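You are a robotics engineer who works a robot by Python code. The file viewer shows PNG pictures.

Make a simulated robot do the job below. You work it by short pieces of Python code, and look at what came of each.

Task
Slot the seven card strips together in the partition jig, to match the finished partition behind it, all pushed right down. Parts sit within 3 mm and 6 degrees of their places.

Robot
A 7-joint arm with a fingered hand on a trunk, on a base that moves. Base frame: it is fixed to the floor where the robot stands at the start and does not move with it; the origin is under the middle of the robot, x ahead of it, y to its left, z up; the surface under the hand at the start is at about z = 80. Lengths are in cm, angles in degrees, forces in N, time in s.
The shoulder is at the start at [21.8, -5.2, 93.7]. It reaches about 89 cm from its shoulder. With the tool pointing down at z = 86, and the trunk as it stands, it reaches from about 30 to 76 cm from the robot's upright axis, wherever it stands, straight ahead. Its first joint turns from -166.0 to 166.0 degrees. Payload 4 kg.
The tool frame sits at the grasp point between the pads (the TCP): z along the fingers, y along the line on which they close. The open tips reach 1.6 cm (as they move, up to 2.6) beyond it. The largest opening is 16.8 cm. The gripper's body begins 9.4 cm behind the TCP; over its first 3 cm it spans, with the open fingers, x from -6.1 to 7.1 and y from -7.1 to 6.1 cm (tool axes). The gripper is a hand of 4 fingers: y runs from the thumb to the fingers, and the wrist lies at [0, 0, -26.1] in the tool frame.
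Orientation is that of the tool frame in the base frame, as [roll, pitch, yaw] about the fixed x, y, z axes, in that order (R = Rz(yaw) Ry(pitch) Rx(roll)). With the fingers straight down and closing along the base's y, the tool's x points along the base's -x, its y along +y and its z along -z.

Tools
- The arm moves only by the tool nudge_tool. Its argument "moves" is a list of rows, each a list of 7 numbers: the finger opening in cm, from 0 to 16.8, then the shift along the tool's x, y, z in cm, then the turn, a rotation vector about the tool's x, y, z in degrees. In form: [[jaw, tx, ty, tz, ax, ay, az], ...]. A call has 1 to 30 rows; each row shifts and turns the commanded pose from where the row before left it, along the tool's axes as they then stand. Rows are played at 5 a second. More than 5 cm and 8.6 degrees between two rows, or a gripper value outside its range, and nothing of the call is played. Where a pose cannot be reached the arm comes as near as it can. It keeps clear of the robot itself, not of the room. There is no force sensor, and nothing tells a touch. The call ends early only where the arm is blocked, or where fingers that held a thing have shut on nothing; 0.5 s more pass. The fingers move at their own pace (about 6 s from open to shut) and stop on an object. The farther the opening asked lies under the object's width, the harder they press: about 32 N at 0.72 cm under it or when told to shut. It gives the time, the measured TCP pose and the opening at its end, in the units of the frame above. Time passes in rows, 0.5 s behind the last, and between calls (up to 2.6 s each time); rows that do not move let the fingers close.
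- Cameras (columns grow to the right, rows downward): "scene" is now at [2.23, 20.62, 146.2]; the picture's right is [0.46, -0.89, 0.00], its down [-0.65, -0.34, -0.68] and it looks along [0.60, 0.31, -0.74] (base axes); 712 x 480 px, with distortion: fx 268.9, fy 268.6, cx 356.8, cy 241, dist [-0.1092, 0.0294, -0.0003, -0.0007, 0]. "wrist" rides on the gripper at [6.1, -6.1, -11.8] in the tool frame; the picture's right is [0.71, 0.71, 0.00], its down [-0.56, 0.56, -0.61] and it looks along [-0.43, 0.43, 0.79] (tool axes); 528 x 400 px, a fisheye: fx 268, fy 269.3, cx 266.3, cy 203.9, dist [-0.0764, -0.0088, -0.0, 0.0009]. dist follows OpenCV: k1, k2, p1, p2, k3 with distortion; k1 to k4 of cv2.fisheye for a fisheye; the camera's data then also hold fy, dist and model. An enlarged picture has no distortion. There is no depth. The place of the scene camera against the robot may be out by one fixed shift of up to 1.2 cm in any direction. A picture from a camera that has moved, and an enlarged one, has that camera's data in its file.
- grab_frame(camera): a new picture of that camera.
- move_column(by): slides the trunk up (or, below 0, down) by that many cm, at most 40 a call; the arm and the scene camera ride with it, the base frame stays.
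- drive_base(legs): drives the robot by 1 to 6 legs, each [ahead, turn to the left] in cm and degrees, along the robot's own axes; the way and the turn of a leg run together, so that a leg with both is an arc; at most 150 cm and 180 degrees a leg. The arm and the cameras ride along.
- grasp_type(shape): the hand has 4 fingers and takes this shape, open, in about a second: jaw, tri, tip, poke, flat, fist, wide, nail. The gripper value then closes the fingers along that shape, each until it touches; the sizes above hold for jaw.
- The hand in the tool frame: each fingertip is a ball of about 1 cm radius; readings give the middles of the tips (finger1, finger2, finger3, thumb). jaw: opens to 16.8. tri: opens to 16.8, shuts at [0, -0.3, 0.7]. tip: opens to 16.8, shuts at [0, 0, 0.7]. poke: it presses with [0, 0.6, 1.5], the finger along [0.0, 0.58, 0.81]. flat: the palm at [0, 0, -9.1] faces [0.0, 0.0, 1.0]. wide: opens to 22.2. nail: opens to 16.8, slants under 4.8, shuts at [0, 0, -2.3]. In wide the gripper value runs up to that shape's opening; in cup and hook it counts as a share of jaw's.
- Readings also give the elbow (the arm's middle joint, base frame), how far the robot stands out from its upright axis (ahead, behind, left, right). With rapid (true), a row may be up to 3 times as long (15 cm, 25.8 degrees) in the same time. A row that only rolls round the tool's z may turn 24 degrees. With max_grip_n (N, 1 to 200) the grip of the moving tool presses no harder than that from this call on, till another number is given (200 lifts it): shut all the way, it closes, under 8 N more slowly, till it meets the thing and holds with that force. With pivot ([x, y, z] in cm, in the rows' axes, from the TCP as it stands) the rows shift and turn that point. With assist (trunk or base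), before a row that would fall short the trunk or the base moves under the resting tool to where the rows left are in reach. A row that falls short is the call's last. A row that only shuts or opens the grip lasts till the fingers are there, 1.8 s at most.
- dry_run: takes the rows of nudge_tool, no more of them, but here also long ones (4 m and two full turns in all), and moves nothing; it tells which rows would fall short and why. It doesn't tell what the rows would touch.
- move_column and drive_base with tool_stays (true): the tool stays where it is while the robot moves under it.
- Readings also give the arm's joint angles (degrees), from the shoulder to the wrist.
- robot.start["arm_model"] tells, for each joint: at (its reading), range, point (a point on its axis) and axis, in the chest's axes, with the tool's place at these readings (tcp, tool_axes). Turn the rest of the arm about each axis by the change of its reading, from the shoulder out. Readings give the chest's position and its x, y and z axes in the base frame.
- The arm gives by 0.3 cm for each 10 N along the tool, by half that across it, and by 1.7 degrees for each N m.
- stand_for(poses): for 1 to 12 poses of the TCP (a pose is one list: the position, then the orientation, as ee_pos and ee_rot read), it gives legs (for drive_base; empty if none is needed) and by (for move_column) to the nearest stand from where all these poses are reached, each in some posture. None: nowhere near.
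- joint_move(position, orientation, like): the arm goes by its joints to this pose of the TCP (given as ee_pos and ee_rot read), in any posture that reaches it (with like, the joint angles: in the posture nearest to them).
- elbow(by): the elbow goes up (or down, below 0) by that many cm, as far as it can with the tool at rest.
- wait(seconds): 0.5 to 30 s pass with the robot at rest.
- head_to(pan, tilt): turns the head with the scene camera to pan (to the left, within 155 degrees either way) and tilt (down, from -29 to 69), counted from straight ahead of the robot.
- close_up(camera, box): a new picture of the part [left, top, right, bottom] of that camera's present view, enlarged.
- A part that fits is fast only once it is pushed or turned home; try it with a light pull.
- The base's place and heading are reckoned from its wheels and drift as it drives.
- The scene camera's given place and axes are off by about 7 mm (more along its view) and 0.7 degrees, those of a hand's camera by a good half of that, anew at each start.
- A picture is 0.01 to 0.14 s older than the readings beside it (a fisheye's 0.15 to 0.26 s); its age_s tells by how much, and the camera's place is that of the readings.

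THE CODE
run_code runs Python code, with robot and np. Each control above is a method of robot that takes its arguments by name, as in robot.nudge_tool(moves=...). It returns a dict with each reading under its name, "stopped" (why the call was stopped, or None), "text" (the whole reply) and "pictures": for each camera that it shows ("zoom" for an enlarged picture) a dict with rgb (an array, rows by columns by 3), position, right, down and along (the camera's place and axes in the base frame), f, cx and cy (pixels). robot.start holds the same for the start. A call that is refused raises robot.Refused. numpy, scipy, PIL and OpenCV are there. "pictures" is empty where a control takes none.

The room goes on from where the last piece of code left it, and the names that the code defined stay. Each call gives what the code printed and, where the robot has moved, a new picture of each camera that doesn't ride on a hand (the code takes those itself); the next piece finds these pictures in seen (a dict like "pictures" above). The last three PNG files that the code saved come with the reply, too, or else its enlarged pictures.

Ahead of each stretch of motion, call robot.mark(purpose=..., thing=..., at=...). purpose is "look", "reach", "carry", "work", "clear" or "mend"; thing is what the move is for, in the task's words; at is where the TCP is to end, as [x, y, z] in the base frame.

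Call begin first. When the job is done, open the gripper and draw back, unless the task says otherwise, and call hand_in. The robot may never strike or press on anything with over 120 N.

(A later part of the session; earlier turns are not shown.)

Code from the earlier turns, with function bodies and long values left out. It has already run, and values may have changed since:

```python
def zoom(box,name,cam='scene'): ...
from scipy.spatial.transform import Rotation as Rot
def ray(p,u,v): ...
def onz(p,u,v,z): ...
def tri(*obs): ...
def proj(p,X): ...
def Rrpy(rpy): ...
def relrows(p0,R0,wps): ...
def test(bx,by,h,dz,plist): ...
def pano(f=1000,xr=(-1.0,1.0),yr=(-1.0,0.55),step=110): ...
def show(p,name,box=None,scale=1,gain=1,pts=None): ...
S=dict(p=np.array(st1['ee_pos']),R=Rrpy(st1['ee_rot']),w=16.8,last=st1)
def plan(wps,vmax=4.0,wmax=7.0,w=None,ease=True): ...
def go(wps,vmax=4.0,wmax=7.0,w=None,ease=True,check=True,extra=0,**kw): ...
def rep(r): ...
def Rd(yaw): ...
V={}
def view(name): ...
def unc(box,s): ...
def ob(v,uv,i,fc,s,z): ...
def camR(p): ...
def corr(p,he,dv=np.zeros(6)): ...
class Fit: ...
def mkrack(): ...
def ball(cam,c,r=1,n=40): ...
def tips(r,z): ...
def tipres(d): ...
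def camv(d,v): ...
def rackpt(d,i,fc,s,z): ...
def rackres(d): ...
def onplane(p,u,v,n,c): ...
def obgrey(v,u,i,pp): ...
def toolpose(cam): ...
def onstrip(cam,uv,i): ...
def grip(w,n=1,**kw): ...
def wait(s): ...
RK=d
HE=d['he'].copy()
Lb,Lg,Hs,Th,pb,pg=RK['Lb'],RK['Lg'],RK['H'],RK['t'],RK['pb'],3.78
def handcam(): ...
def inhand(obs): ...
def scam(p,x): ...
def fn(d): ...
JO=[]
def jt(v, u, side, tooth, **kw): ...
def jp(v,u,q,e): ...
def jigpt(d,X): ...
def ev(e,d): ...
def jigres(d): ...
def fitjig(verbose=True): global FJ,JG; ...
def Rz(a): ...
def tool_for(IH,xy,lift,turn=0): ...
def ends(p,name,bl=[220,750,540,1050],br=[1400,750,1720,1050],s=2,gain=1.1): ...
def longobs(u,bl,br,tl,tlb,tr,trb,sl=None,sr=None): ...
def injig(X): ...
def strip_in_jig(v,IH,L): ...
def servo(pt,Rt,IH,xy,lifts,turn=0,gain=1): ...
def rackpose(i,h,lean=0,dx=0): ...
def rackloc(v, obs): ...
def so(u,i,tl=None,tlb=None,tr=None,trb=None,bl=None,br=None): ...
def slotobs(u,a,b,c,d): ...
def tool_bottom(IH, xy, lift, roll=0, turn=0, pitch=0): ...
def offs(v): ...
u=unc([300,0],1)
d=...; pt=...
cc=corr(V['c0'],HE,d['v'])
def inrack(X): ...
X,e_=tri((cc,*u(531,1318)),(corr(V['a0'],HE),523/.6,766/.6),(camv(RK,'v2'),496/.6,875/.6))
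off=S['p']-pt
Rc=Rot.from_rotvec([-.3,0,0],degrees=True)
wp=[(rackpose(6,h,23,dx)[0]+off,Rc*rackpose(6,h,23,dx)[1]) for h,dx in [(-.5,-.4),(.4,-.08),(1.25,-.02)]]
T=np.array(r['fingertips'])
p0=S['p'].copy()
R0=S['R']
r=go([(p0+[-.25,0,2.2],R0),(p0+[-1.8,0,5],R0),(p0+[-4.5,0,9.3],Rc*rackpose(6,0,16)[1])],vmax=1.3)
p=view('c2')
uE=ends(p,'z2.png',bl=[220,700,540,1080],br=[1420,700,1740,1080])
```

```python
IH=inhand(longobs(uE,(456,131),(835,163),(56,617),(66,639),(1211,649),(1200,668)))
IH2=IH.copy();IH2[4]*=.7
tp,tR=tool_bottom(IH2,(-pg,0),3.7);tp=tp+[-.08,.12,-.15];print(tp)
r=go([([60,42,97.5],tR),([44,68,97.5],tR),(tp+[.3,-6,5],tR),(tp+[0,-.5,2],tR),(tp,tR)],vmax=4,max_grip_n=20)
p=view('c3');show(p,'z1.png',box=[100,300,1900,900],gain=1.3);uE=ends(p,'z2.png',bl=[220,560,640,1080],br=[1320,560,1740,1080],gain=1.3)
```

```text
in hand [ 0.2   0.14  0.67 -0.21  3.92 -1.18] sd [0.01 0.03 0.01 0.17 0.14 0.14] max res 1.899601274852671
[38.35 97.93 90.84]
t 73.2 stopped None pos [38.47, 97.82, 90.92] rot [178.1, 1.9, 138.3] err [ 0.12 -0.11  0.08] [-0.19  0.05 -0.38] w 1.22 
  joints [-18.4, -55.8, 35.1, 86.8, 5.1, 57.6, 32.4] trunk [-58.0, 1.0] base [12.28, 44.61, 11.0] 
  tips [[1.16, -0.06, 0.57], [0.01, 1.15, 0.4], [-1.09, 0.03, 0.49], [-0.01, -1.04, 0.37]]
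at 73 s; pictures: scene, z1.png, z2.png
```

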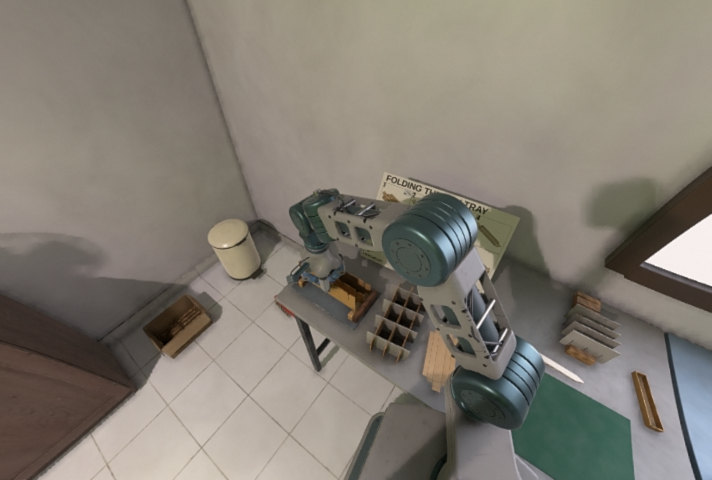

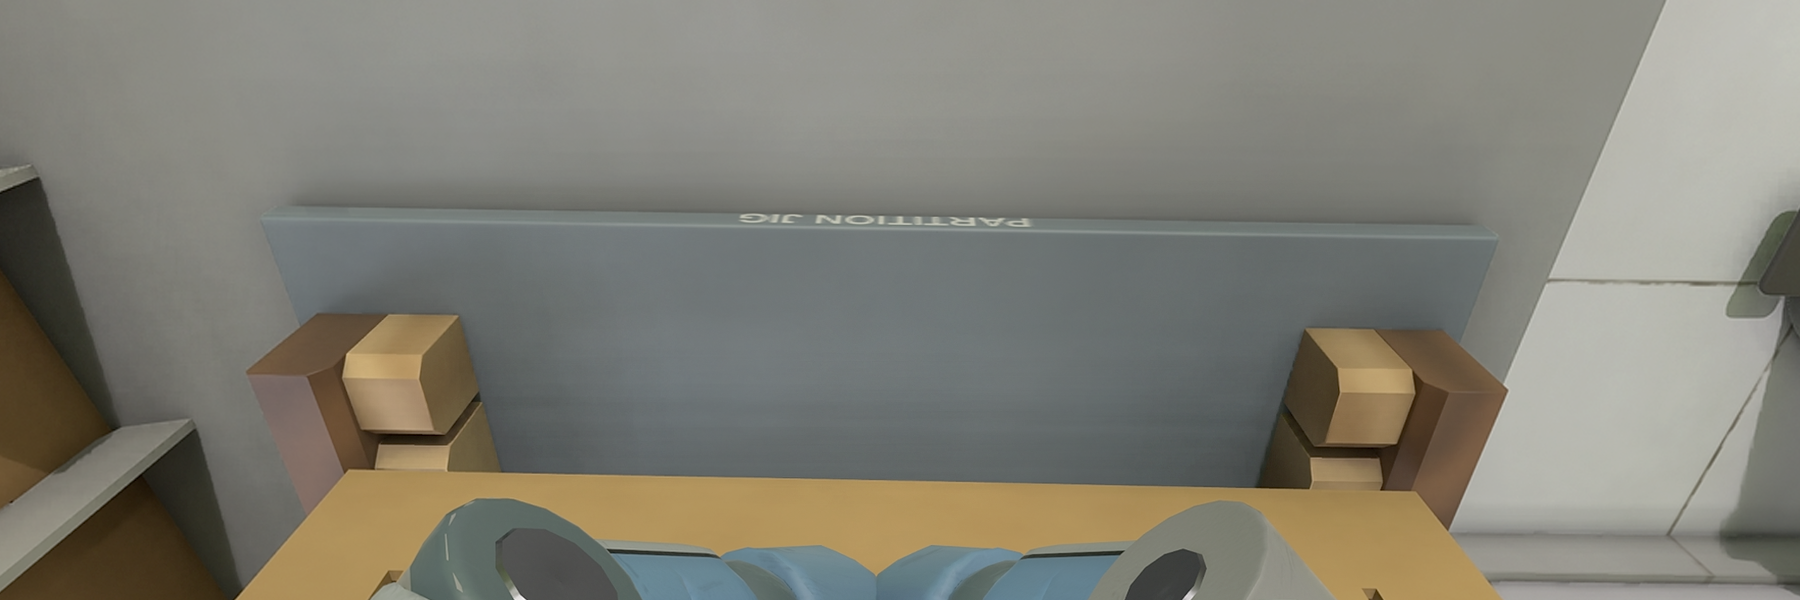

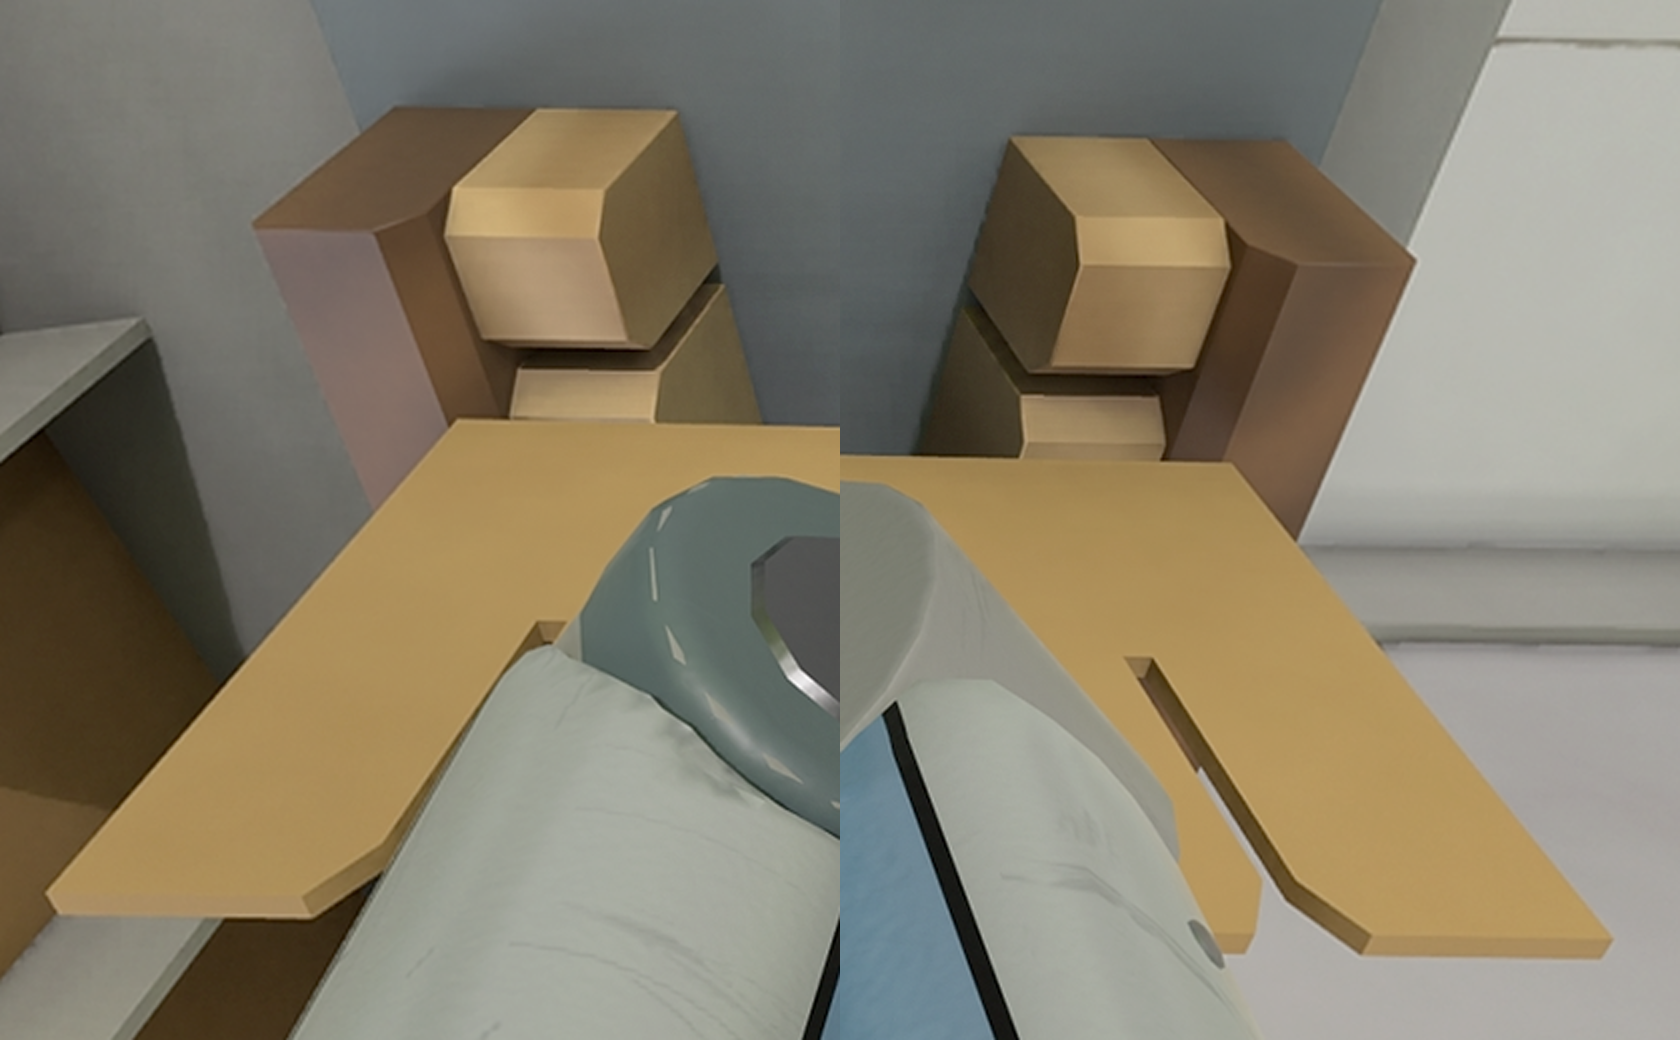

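```python
v='c3';u=unc([100,300],1)
jt(v,uE,-1,0,bin=(676,110),bif=(718,263),sin=(605,189),son=(453,187),tin=(598,237),ton=(446,235),tif=(629,343),tof=(483,340))
jt(v,uE,-1,1,bin=(724,284),sin=(659,370),son=(518,368),tin=(654,417),ton=(511,415))
jt(v,uE,1,0,bin=(1012,137),bif=(969,286),sin=(1074,215),son=(1223,218),tin=(1080,264),ton=(1230,267),tif=(1051,366),tof=(1194,368))
jt(v,uE,1,1,sin=(1020,395),son=(1160,397),tin=(1025,442),ton=(1166,444))
for s,qs in [(1,[(1417,262),(1296,263),(1284,140)]),(-1,[(252,225),(375,230),(395,107)])]:
    for q,e_ in zip(qs,['[-xe,%d*y2,hs]','[-xe,%d*y1,hs]','[-xe,%d*y2,0]']): jp(v,uE,q,e_%s)
jp(v,u,(261,219),'[-xp,-yp,0]');jp(v,u,(1498,237),'[-xp,yp,0]')
fitjig(False);print(JG['jo'],JG['jyaw'],JG['pg'],JG['yo'],JG[v])
print([(o[2],e_.round(1)) for o,e_ in zip(JO,FJ.res) if o[0]==v and np.abs(e_).max()>1.5])
IH=inhand(longobs(uE,(456,419),(1231,463),(46,892),(56,913),(1614,939),(1604,959))+slotobs(uE,(537,621),None,(1124,657),(1153,658)))
pt,Rt=strip_in_jig(v,IH,Lb);print(offs(v)[0],offs(v)[1].as_rotvec(degrees=True))
```

```text
rms 0.7351568946867204 max 3.92536147636406 ('a1', (1731.25, 348.25), '[-pg-sw,1*yi,ht-cd]')
[42.38 98.13 81.1 ] 2.518945043889108 3.7837090941154905 10.425477168705346 [-0.13 -0.02  0.04 -0.07  0.    0.04]
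[('[-xe,-1*y2,0]', array([1.7, 0.1])), ('[-xp,yp,0]', array([-0.1,  1.6]))]
in hand [ 0.18  0.15  0.73 -0.25  2.67 -1.59] sd [0.01 0.03 0.01 0.15 0.13 0.12] max res 2.0234233692988255
corners in jig
 [[ -3.87 -10.27   3.8 ]
 [ -3.64  10.56   3.7 ]
 [ -3.9  -10.24  10.7 ]
 [ -3.66  10.59  10.59]]
[-0.13 -0.04 -0.16] [0.25 0.12 0.25]
at 73 s; pictures: none, as the robot has not moved
```

```python
op,oR=offs('c3')
tp,tR=tool_bottom(IH,(-pg,0),2.95)
r=go([(tp+op,oR*tR)],vmax=0.3)
p=view('c4');uE=ends(p,'z2.png',bl=[220,480,640,1080],br=[1320,480,1740,1080],gain=1.3)
```

```text
t 74.5 stopped None pos [38.63, 97.65, 90.17] rot [177.8, 1.3, 138.8] err [ 0.28 -0.11  0.13] [ 0.15  0.1  -0.52] w 1.22 
  joints [-17.6, -56.4, 35.4, 88.0, 4.2, 55.6, 32.4] trunk [-58.0, 1.0] base [12.28, 44.61, 11.0] 
  tips [[1.16, -0.06, 0.57], [0.01, 1.15, 0.4], [-1.09, 0.03, 0.49], [-0.01, -1.04, 0.37]]
at 75 s; pictures: scene, z2.png
```

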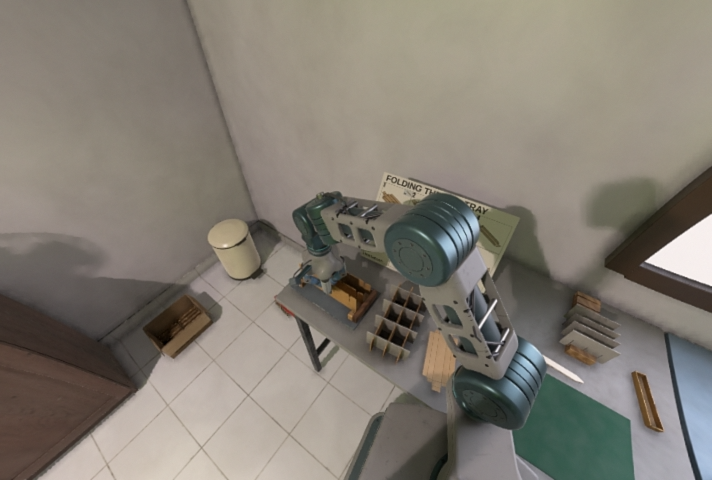

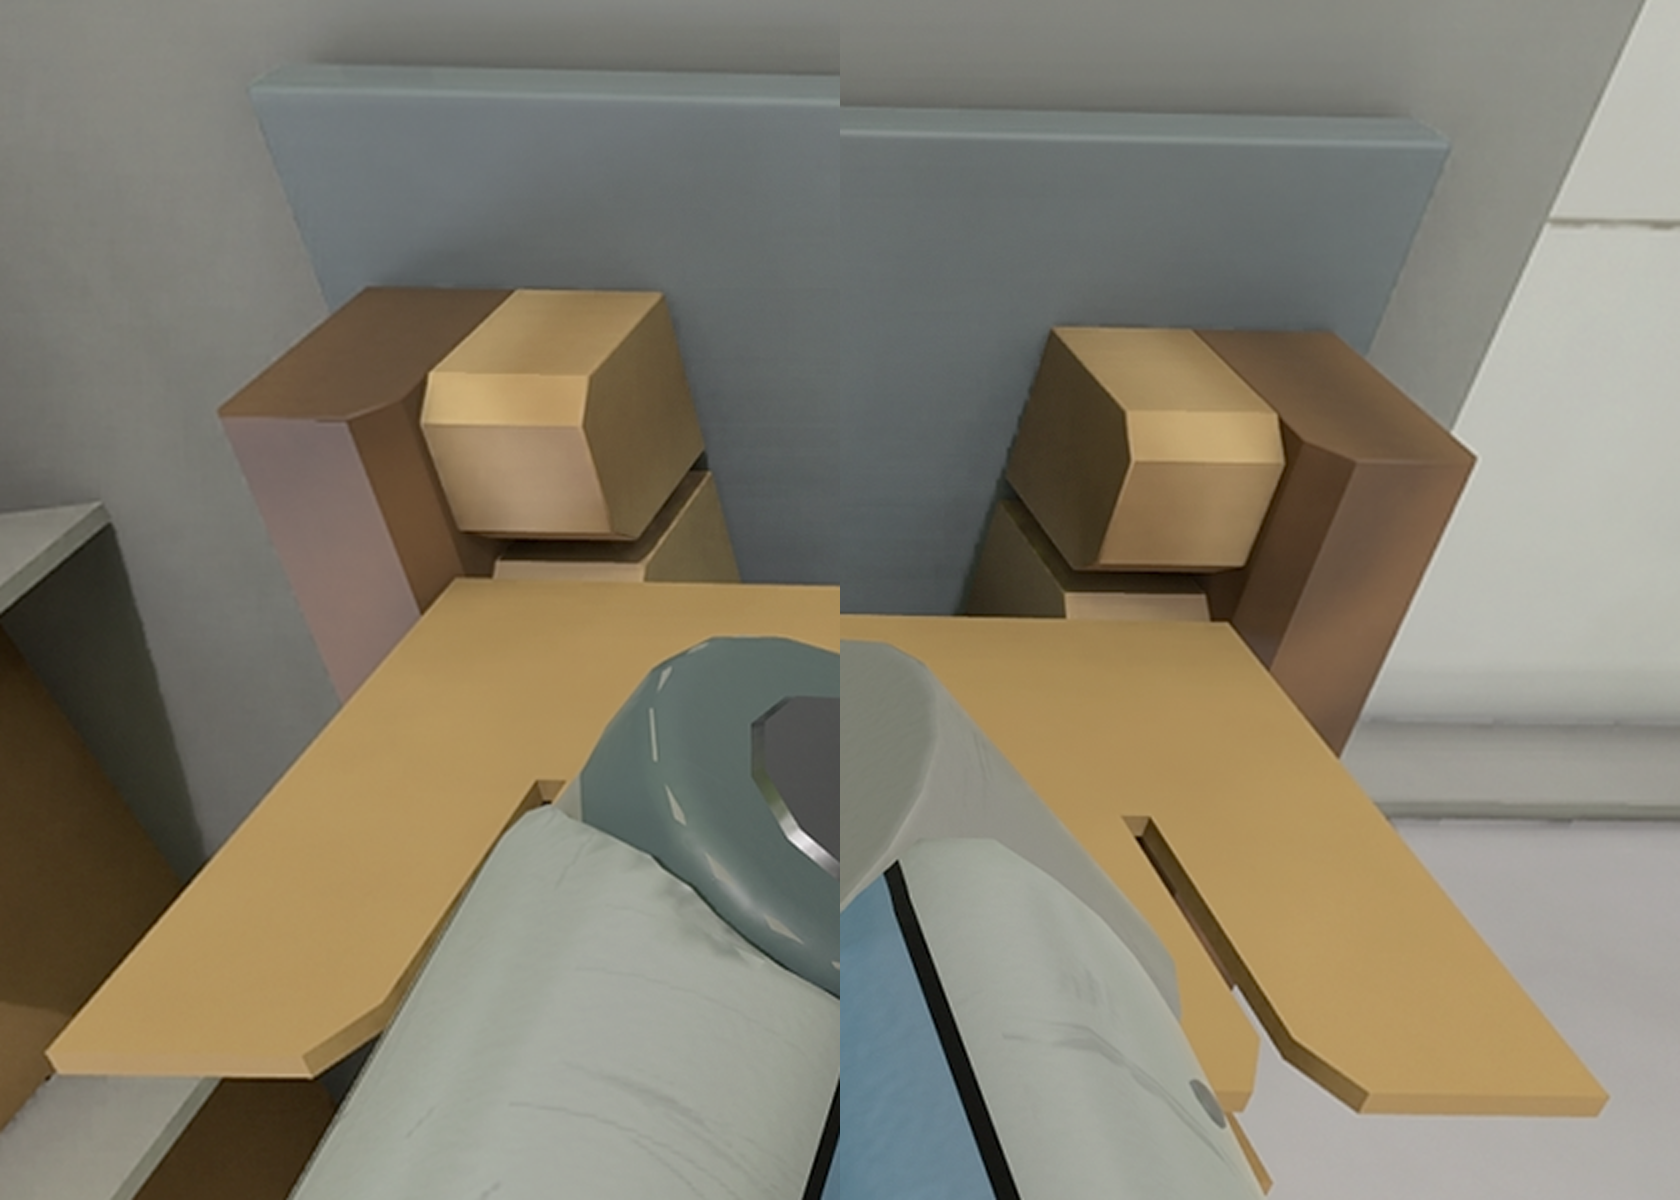

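```python
v='c4'
jt(v,uE,-1,0,bin=(662,293),bif=(705,449),sin=(589,376),son=(430,373),tin=(582,427),ton=(423,424),tif=(613,535),tof=(461,531))
jt(v,uE,-1,1,bin=(711,472),sin=(645,563),son=(498,560))
jt(v,uE,1,0,bin=(1054,328),bif=(1008,480),sin=(1125,410),son=(1279,414),tin=(1131,460),ton=(1285,464),tif=(1100,564),tof=(1247,567))
jt(v,uE,1,1,sin=(1064,592),son=(1206,595))
for s,qs in [(1,[(1477,460),(1354,460),(1333,333),(1450,148)]),(-1,[(218,413),(346,420),(366,287),(249,90)])]:
    for q,e_ in zip(qs,['[-xe,%d*y2,hs]','[-xe,%d*y1,hs]','[-xe,%d*y2,0]','[-xp,%d*yp,0]']): jp(v,uE,q,e_%s)
fitjig(False);print(JG['jo'],JG['jyaw'],JG['pg'],JG['yo'],JG[v])
IH=inhand(longobs(uE,(455,578),(1227,623),(45,1053),(55,1074),(1610,1097),(1600,1117))+slotobs(uE,(536,780),None,(1121,816),(1150,817)))
pt,Rt=strip_in_jig(v,IH,Lb);print(offs(v)[0],offs(v)[1].as_rotvec(degrees=True))
```

```text
rms 0.7324405106895974 max 3.9633424235889834 ('a1', (1731.25, 348.25), '[-pg-sw,1*yi,ht-cd]')
[42.39 98.14 81.09] 2.525197885799787 3.7849675602187713 10.42950498881915 [ 0.01 -0.05  0.03  0.05 -0.06 -0.05]
in hand [ 0.18  0.16  0.72 -0.4   2.7  -1.66] sd [0.01 0.03 0.01 0.15 0.13 0.12] max res 2.2461286123361788
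corners in jig
 [[ -3.74 -10.52   2.83]
 [ -3.65  10.32   2.9 ]
 [ -3.74 -10.54   9.73]
 [ -3.65  10.29   9.79]]
[-0.21  0.06 -0.08] [-0.07  0.12  0.4 ]
at 75 s; pictures: none, as the robot has not moved
```

```python
p0=S['p'].copy()
r=go([(p0+[-.08,.12,0],S['R']),(p0+[-.09,.12,-.4],S['R']),(p0+[-.09,.11,-1.3],S['R'])],vmax=0.3)
p=view('c5');uE=ends(p,'z2.png',bl=[220,480,640,1080],br=[1320,480,1740,1080],gain=1.3)
```

```text
t 76.4 stopped None pos [38.53, 98.03, 89.08] rot [177.8, 1.4, 139.0] err [0.27 0.16 0.34] [ 0.09  0.03 -0.32] w 1.23 
  joints [-18.1, -56.1, 36.9, 87.7, 4.2, 54.4, 32.6] trunk [-58.0, 1.0] base [12.28, 44.61, 11.0] 
  tips [[1.04, 0.01, 0.5], [0.01, 1.15, 0.4], [-1.07, 0.05, 0.42], [-0.01, -1.01, 0.36]]
at 76 s; pictures: scene, z2.png
```

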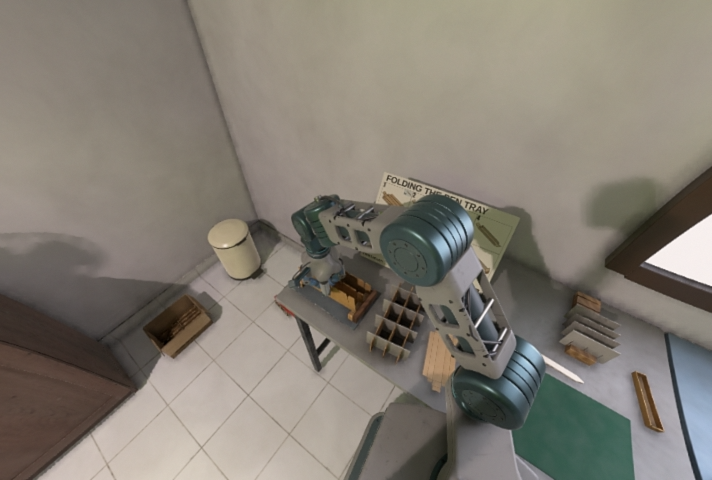

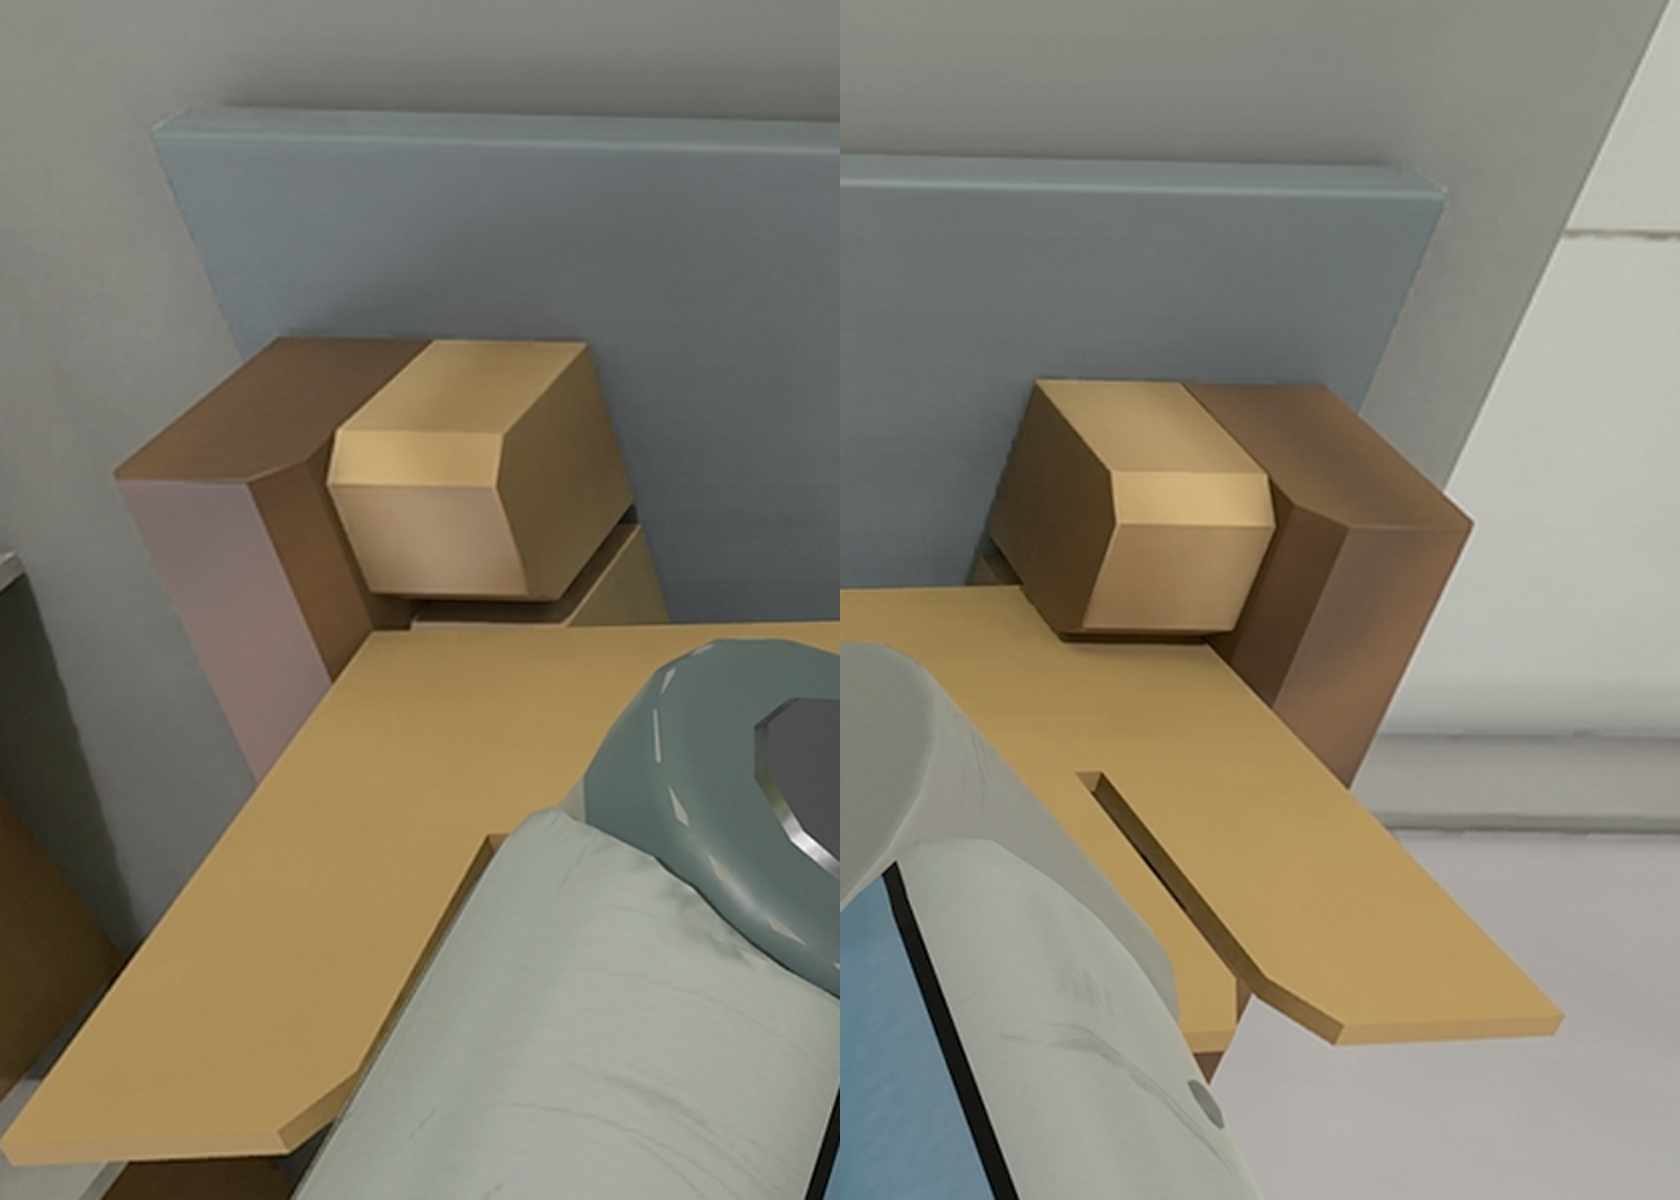

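```python
v='c5'
jt(v,uE,-1,0,bin=(586,343),bif=(634,502),sin=(504,434),son=(336,430),tin=(496,488),ton=(329,484),tif=(530,596),tof=(371,592))
jt(v,uE,-1,1,bin=(640,525),son=(412,622))
jt(v,uE,1,0,bin=(1037,380),bif=(989,533),sin=(1110,470),son=(1268,474),tin=(1117,523),ton=(1275,527),tif=(1084,627),tof=(1236,631))
for s,qs in [(1,[(1474,523),(1346,525),(1325,385),(1446,197)]),(-1,[(114,475),(247,483),(279,338),(152,134)])]:
    for q,e_ in zip(qs,['[-xe,%d*y2,hs]','[-xe,%d*y1,hs]','[-xe,%d*y2,0]','[-xp,%d*yp,0]']): jp(v,uE,q,e_%s)
fitjig(False);print(JG['jo'],JG['jyaw'],JG['pg'],JG['yo'],JG[v])
IH=inhand(longobs(uE,(371,631),None,(0,1143),(11,1166),(1566,1015),(1556,1033))+slotobs(uE,(488,836),None,(1075,772),(1102,772)))
pt,Rt=strip_in_jig(v,IH,Lb);print(offs(v)[0],offs(v)[1].as_rotvec(degrees=True))
```

```text
rms 0.7318434552630164 max 3.9853763917651577 ('a1', (1731.25, 348.25), '[-pg-sw,1*yi,ht-cd]')
[42.39 98.15 81.05] 2.5208887946767957 3.789228248116075 10.441977475603196 [ 0.03 -0.06  0.05  0.02 -0.1   0.01]
in hand [ 0.17  0.29  0.73 -5.16  2.4  -1.26] sd [0.01 0.04 0.01 0.21 0.19 0.16] max res 1.3223262807417768
corners in jig
 [[ -3.8  -10.47   2.75]
 [ -3.86  10.3    1.12]
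 [ -3.84  -9.93   9.63]
 [ -3.9   10.83   8.  ]]
[-0.13 -0.27 -0.38] [-0.17  0.12  0.29]
at 76 s; pictures: none, as the robot has not moved
```

```python
robot.mark(purpose='mend',thing='third long card strip',at=[38.5,97.9,89.6])
op=np.array([-.13,.09,-.12]);oR=offs('c4')[1]
tp,tR=tool_bottom(IH,(-pg,.03),2.45,-2.2)
r=go([(tp+op,oR*tR)],vmax=0.4,wmax=1.0)
p=view('c6');uE=ends(p,'z2.png',bl=[200,480,620,1080],br=[1320,480,1740,1080],gain=1.3)
```

```text
t 77.5 stopped None pos [38.56, 97.76, 89.63] rot [176.3, -0.4, 139.1] err [ 0.21 -0.34  0.11] [ 0.03 -0.04 -0.14] w 1.22 
  joints [-16.3, -57.5, 35.0, 90.0, 2.9, 51.7, 33.2] trunk [-58.0, 1.0] base [12.28, 44.61, 10.9] 
  tips [[1.1, 0.01, 0.52], [0.01, 1.15, 0.4], [-1.04, -0.06, 0.46], [-0.03, -1.11, 0.43]]
at 78 s; pictures: scene, z2.png
```

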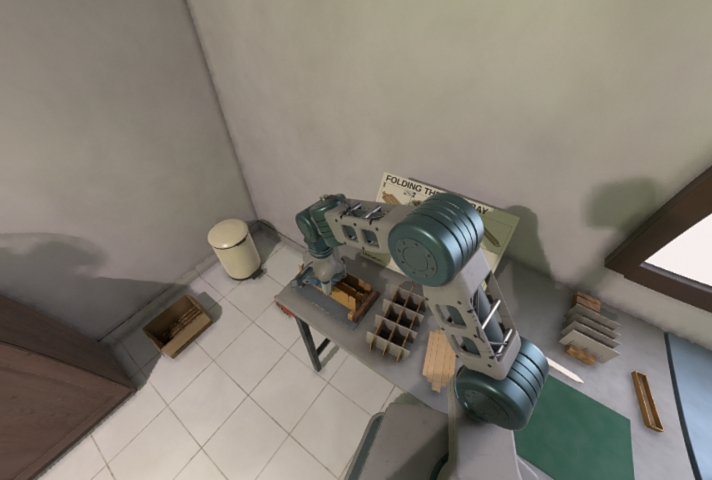

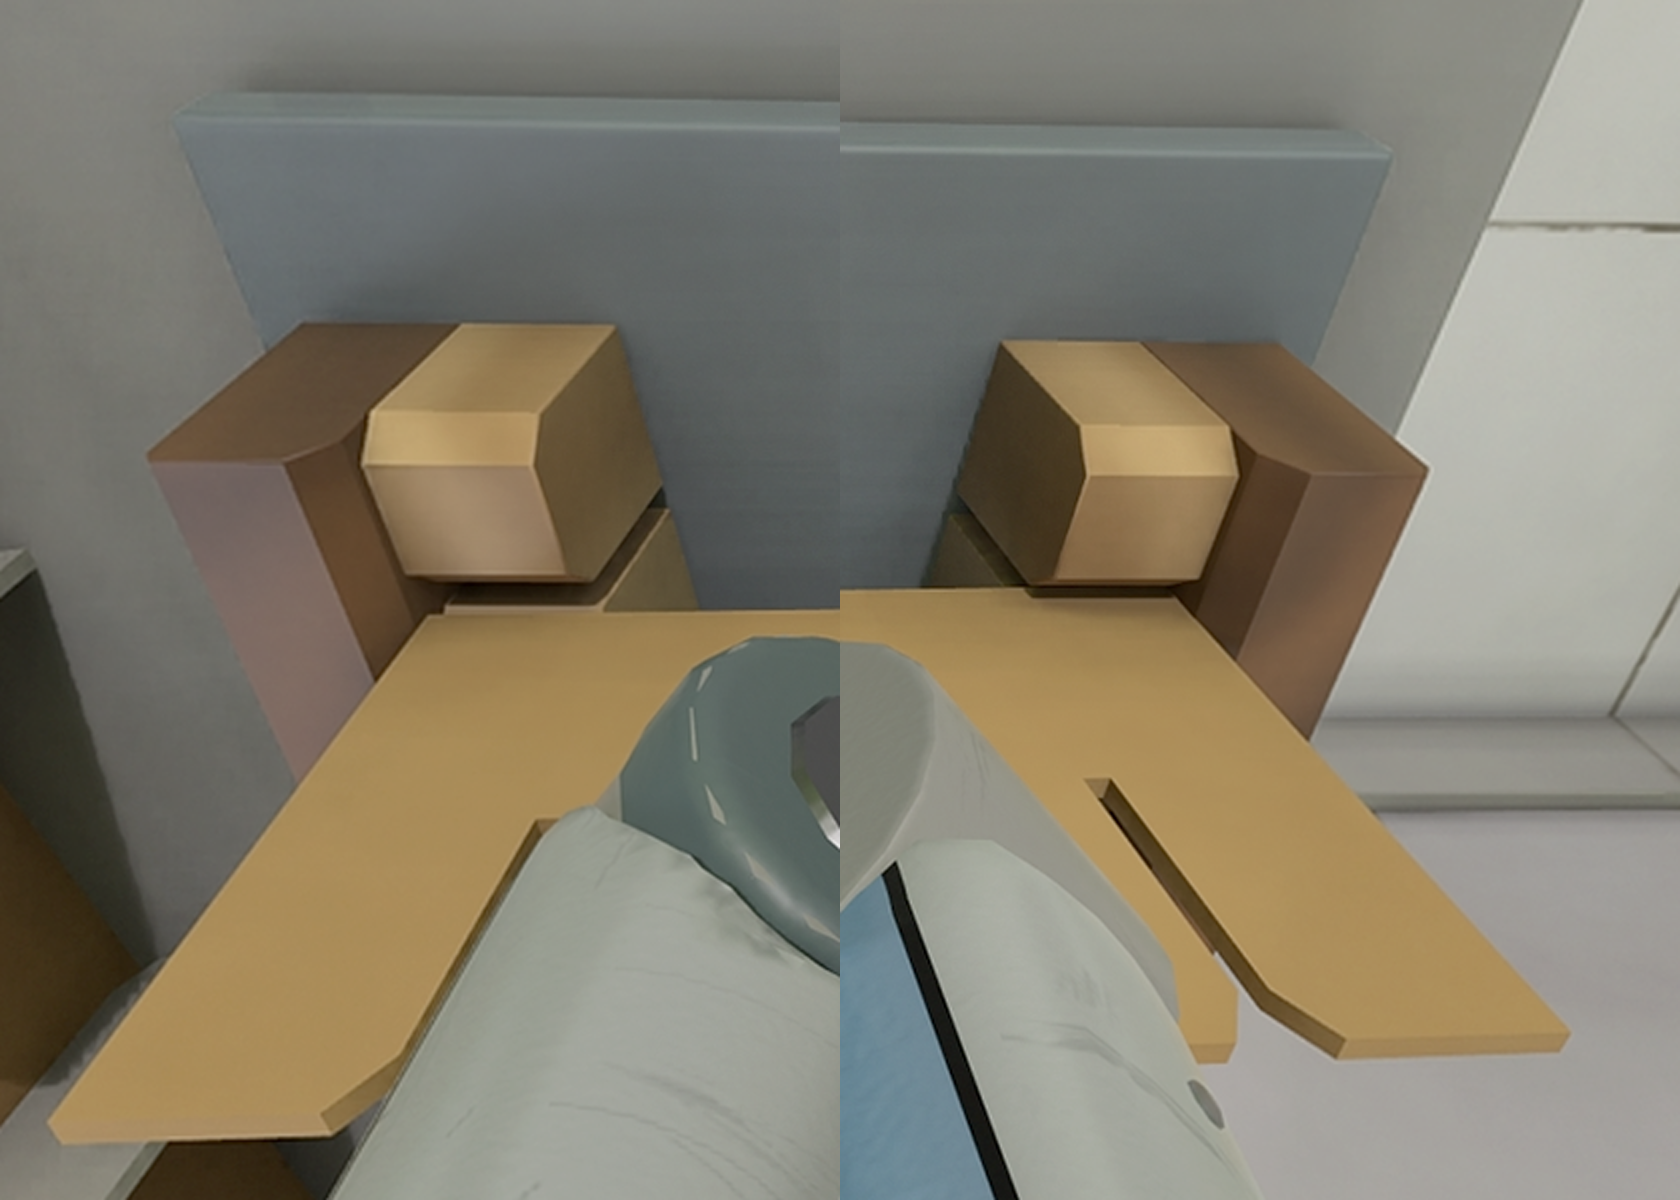

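```python
v='c6'
jt(v,uE,-1,0,bin=(614,325),bif=(663,486),sin=(540,413),son=(372,411),tin=(532,466),ton=(364,465),tif=(566,575),tof=(406,574))
jt(v,uE,-1,1,bin=(669,509),son=(446,604),sin=(604,605))
jt(v,uE,1,0,bin=(1002,341),bif=(958,492),sin=(1080,425),son=(1230,427),tin=(1087,475),ton=(1238,477),tif=(1055,578),tof=(1200,579))
for s,qs in [(1,[(1430,470),(1309,473),(1279,344),(1393,158)]),(-1,[(147,458),(284,462),(301,323),(174,120)])]:
    for q,e_ in zip(qs,['[-xe,%d*y2,hs]','[-xe,%d*y1,hs]','[-xe,%d*y2,0]','[-xp,%d*yp,0]']): jp(v,uE,q,e_%s)
fitjig(False);print(JG['jo'],JG['jyaw'],JG['pg'],JG['yo'],JG[v])
IH=inhand(longobs(uE,(428,616),None,(48,1123),(59,1145),(1572,1033),(1562,1052))+slotobs(uE,(535,821),None,(1084,779),(1111,779)))
pt,Rt=strip_in_jig(v,IH,Lb);print(offs(v)[0],offs(v)[1].as_rotvec(degrees=True))
```

```text
rms 0.7228239382129922 max 4.001150261433395 ('a1', (1731.25, 348.25), '[-pg-sw,1*yi,ht-cd]')
[42.39 98.16 81.06] 2.520078525674381 3.7886052351538155 10.440149602851555 [ 0.03 -0.1  -0.04 -0.11 -0.06 -0.02]
in hand [ 0.19  0.2   0.72 -3.83  2.97 -1.15] sd [0.01 0.04 0.01 0.21 0.18 0.17] max res 1.408313239906306
corners in jig
 [[ -3.66 -10.41   2.53]
 [ -3.85  10.42   2.18]
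 [ -3.59 -10.3    9.42]
 [ -3.78  10.53   9.07]]
[-0.21  0.16 -0.05] [0.01 0.11 0.05]
at 78 s; pictures: none, as the robot has not moved
```

```python
op,oR=offs('c6')
robot.mark(purpose='work',thing='third long card strip',at=[38.5,97.9,87.2])
wp=[]
for l,y in [(2.05,.02),(1.2,.01)]:
    tp,tR=tool_bottom(IH,(-pg,y),l,0,pitch=.3);wp.append((tp+op,oR*tR))
r=go(wp,vmax=0.35,wmax=.7)
p=view('c7');uE=ends(p,'z2.png',bl=[200,480,620,1080],br=[1320,480,1740,1080],gain=1.3)
```

```text
t 79.0 stopped None pos [38.51, 97.64, 88.5] rot [175.3, -1.0, 138.7] err [ 0.21 -0.37  0.13] [ 0.21 -0.01 -0.04] w 1.26 
  joints [-15.5, -58.5, 35.4, 91.8, 2.9, 48.5, 34.0] trunk [-58.0, 1.0] base [12.28, 44.61, 11.0] 
  tips [[1.04, -0.01, 0.54], [0.01, 1.15, 0.4], [-0.97, 0.02, 0.39], [0.06, -1.01, 0.45]]
at 79 s; pictures: scene, z2.png
```

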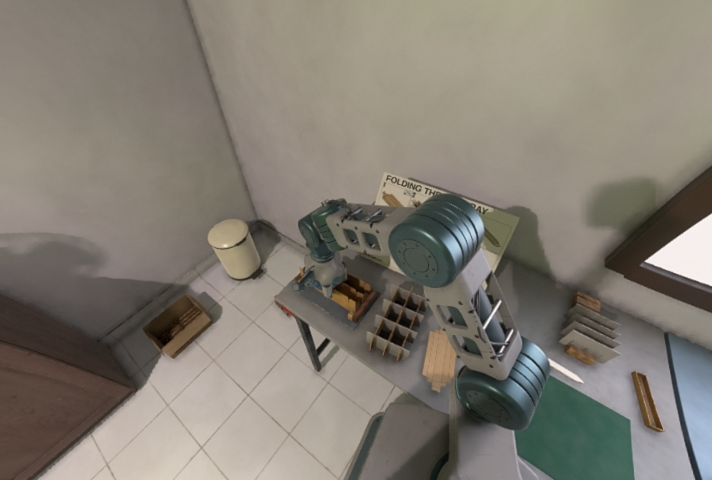

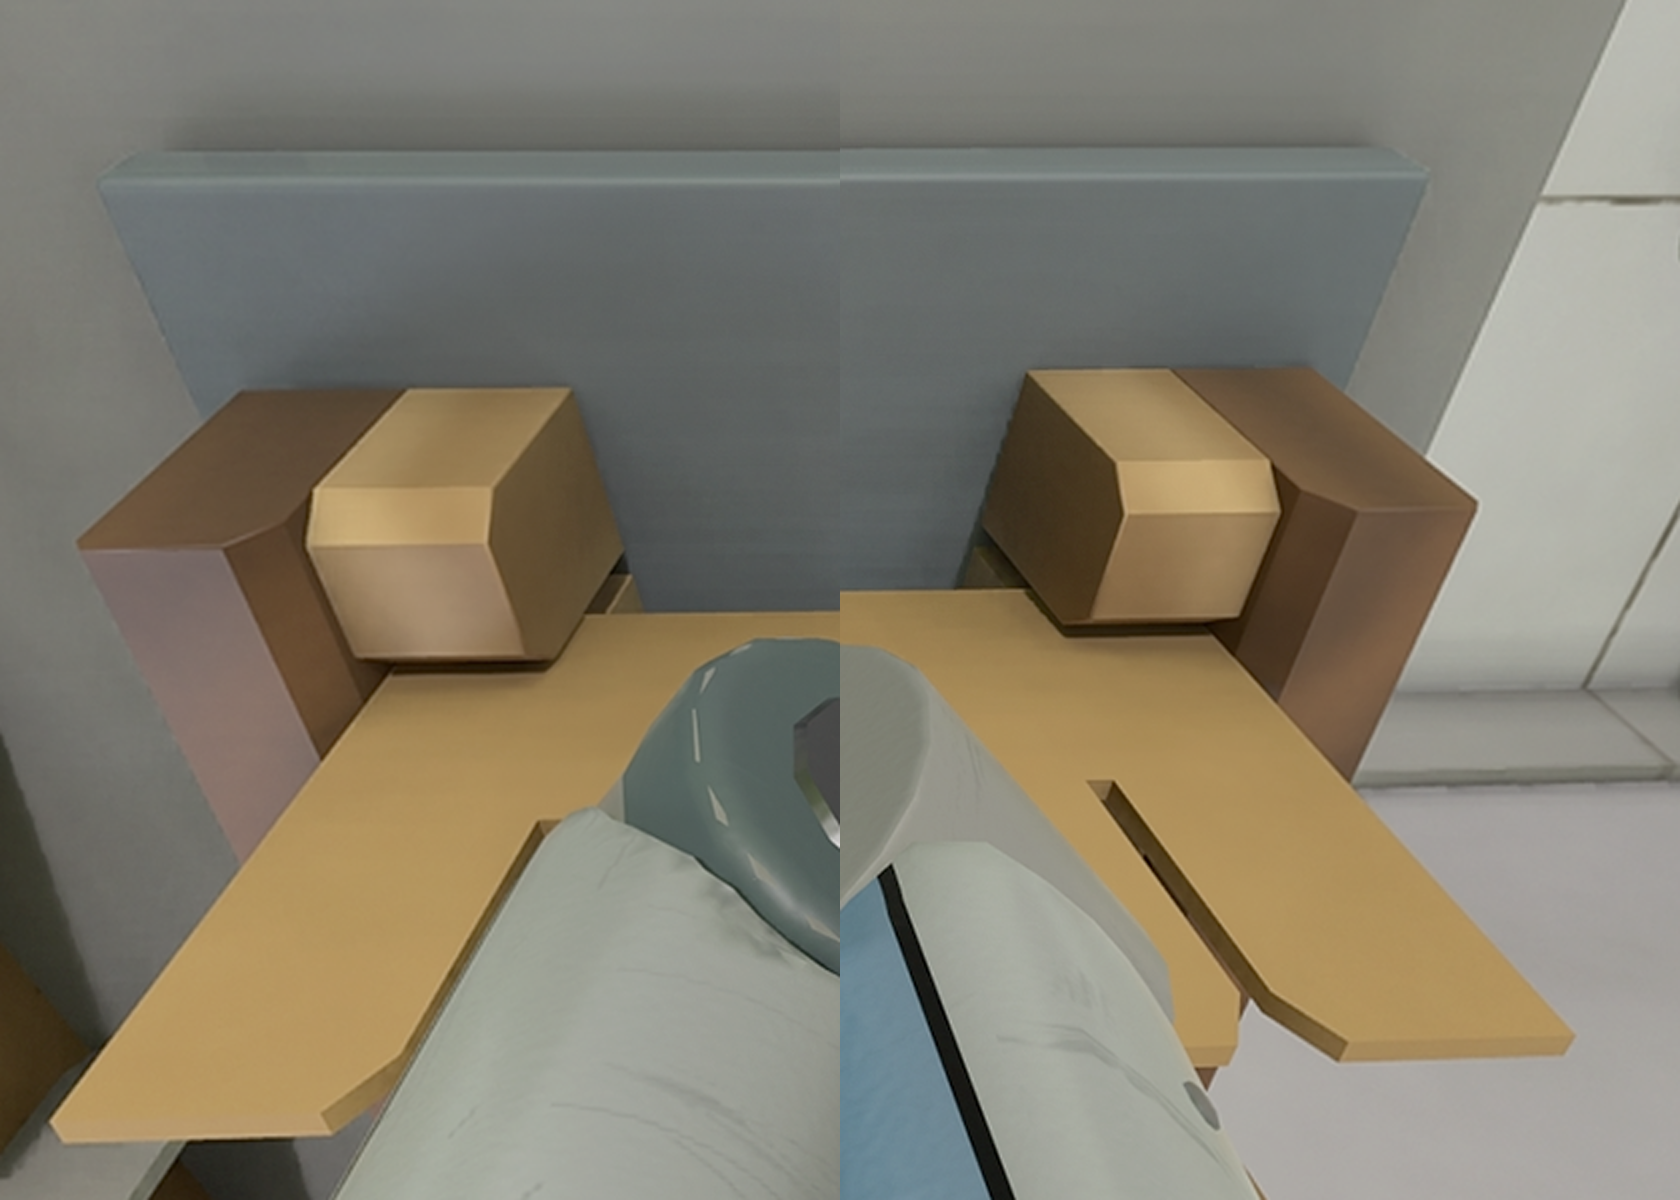

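```python
r=go([(S['p']+[0,-.08,-1.5],S['R'])],vmax=0.7)
p=view('c8');uE=ends(p,'z2.png',bl=[200,600,620,1080],br=[1320,600,1740,1080],gain=1.3)
```

```text
t 80.1 stopped None pos [38.57, 97.69, 87.18] rot [175.2, -1.2, 138.7] err [ 0.27 -0.24  0.31] [ 0.41  0.07 -0.04] w 1.3 
  joints [-15.4, -58.7, 36.8, 92.4, 2.8, 46.3, 34.1] trunk [-58.0, 1.0] base [12.28, 44.61, 11.0] 
  tips [[0.99, -0.06, 0.39], [0.01, 1.15, 0.4], [-0.97, 0.02, 0.39], [0.06, -1.01, 0.45]]
at 80 s; pictures: scene, z2.png
```

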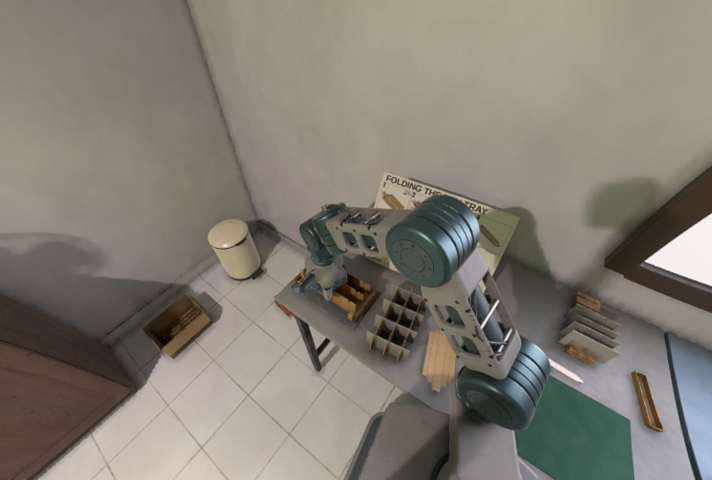

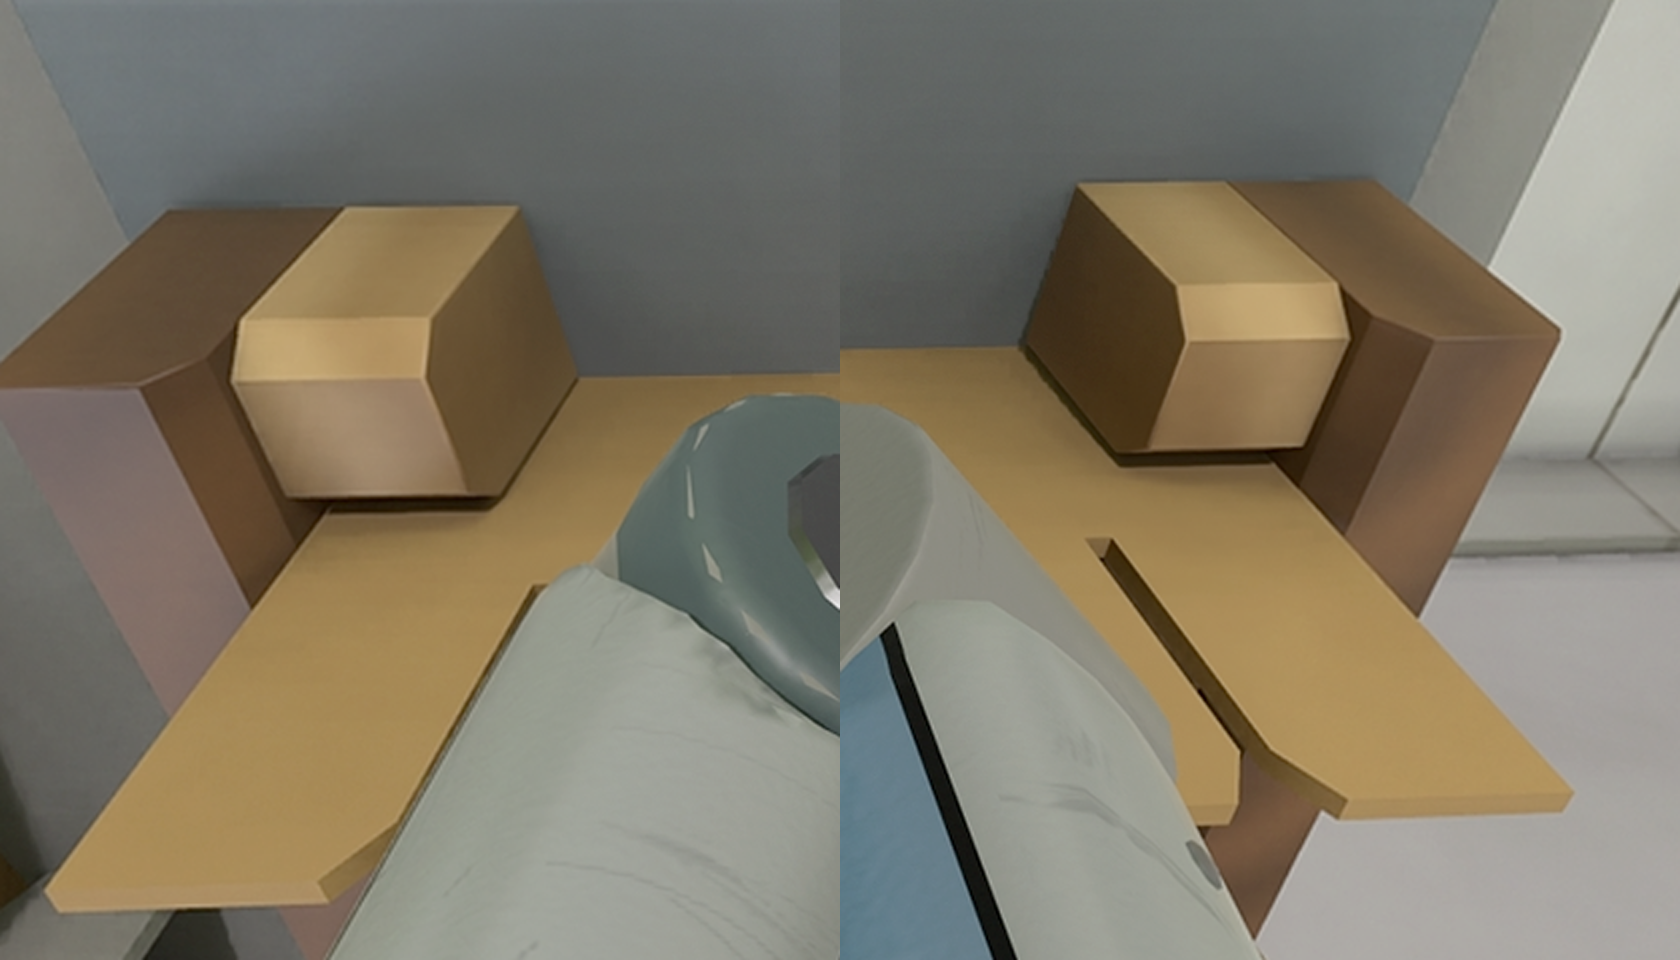

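```python
robot.mark(purpose='clear',thing='third long card strip',at=[38.5,97.8,90.5])
r=grip(2.6)
T=np.array(r['fingertips']);assert np.linalg.norm(T[:,:2],axis=1).min()>1.9
robot.mark(purpose='reach',thing='first short card strip',at=list(map(float,rackpose(0,.95,2)[0])))
pp,pR=rackpose(0,-1.8,2);pp=pp+[0,.22,0]
r=go([(S['p']+[0,0,3.5],S['R']),([40,90,94],Rd(137.5)),([49,64,94.5],Rd(137.5)),([65,33,93.3],pR),(pp,pR)],vmax=4)
p=view('d0');show(p,'z1.png',box=[400,500,1600,1250],gain=1.3)
m1=zoom([288,245,388,330],'z2.png')
```

```text
t 81.3 stopped None pos [38.52, 97.83, 86.83] rot [175.3, -1.2, 138.6] err [ 0.22 -0.1  -0.04] [ 0.34  0.14 -0.14] w 2.61 
  joints [-15.3, -58.7, 37.0, 92.5, 2.8, 45.9, 34.2] trunk [-58.0, 1.0] base [12.28, 44.61, 11.0] 
  tips [[2.33, 0.02, 0.66], [-0.05, 2.38, 0.74], [-2.17, -0.03, 0.73], [0.02, -2.18, 0.77]]
t 86.2 stopped None pos [67.43, 28.8, 90.57] rot [178.5, 1.4, 137.3] err [ 0.06 -0.18 -0.03] [ 0.07 -0.05 -0.28] w 2.59 
  joints [59.0, -40.8, 22.3, 108.1, -0.6, 47.5, -54.0] trunk [-58.0, 1.0] base [12.28, 44.61, 11.0] 
  tips [[2.33, 0.02, 0.66], [-0.05, 2.38, 0.74], [-2.17, -0.03, 0.73], [0.02, -2.18, 0.77]]
at 86 s; pictures: scene, z1.png, z2.png
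```

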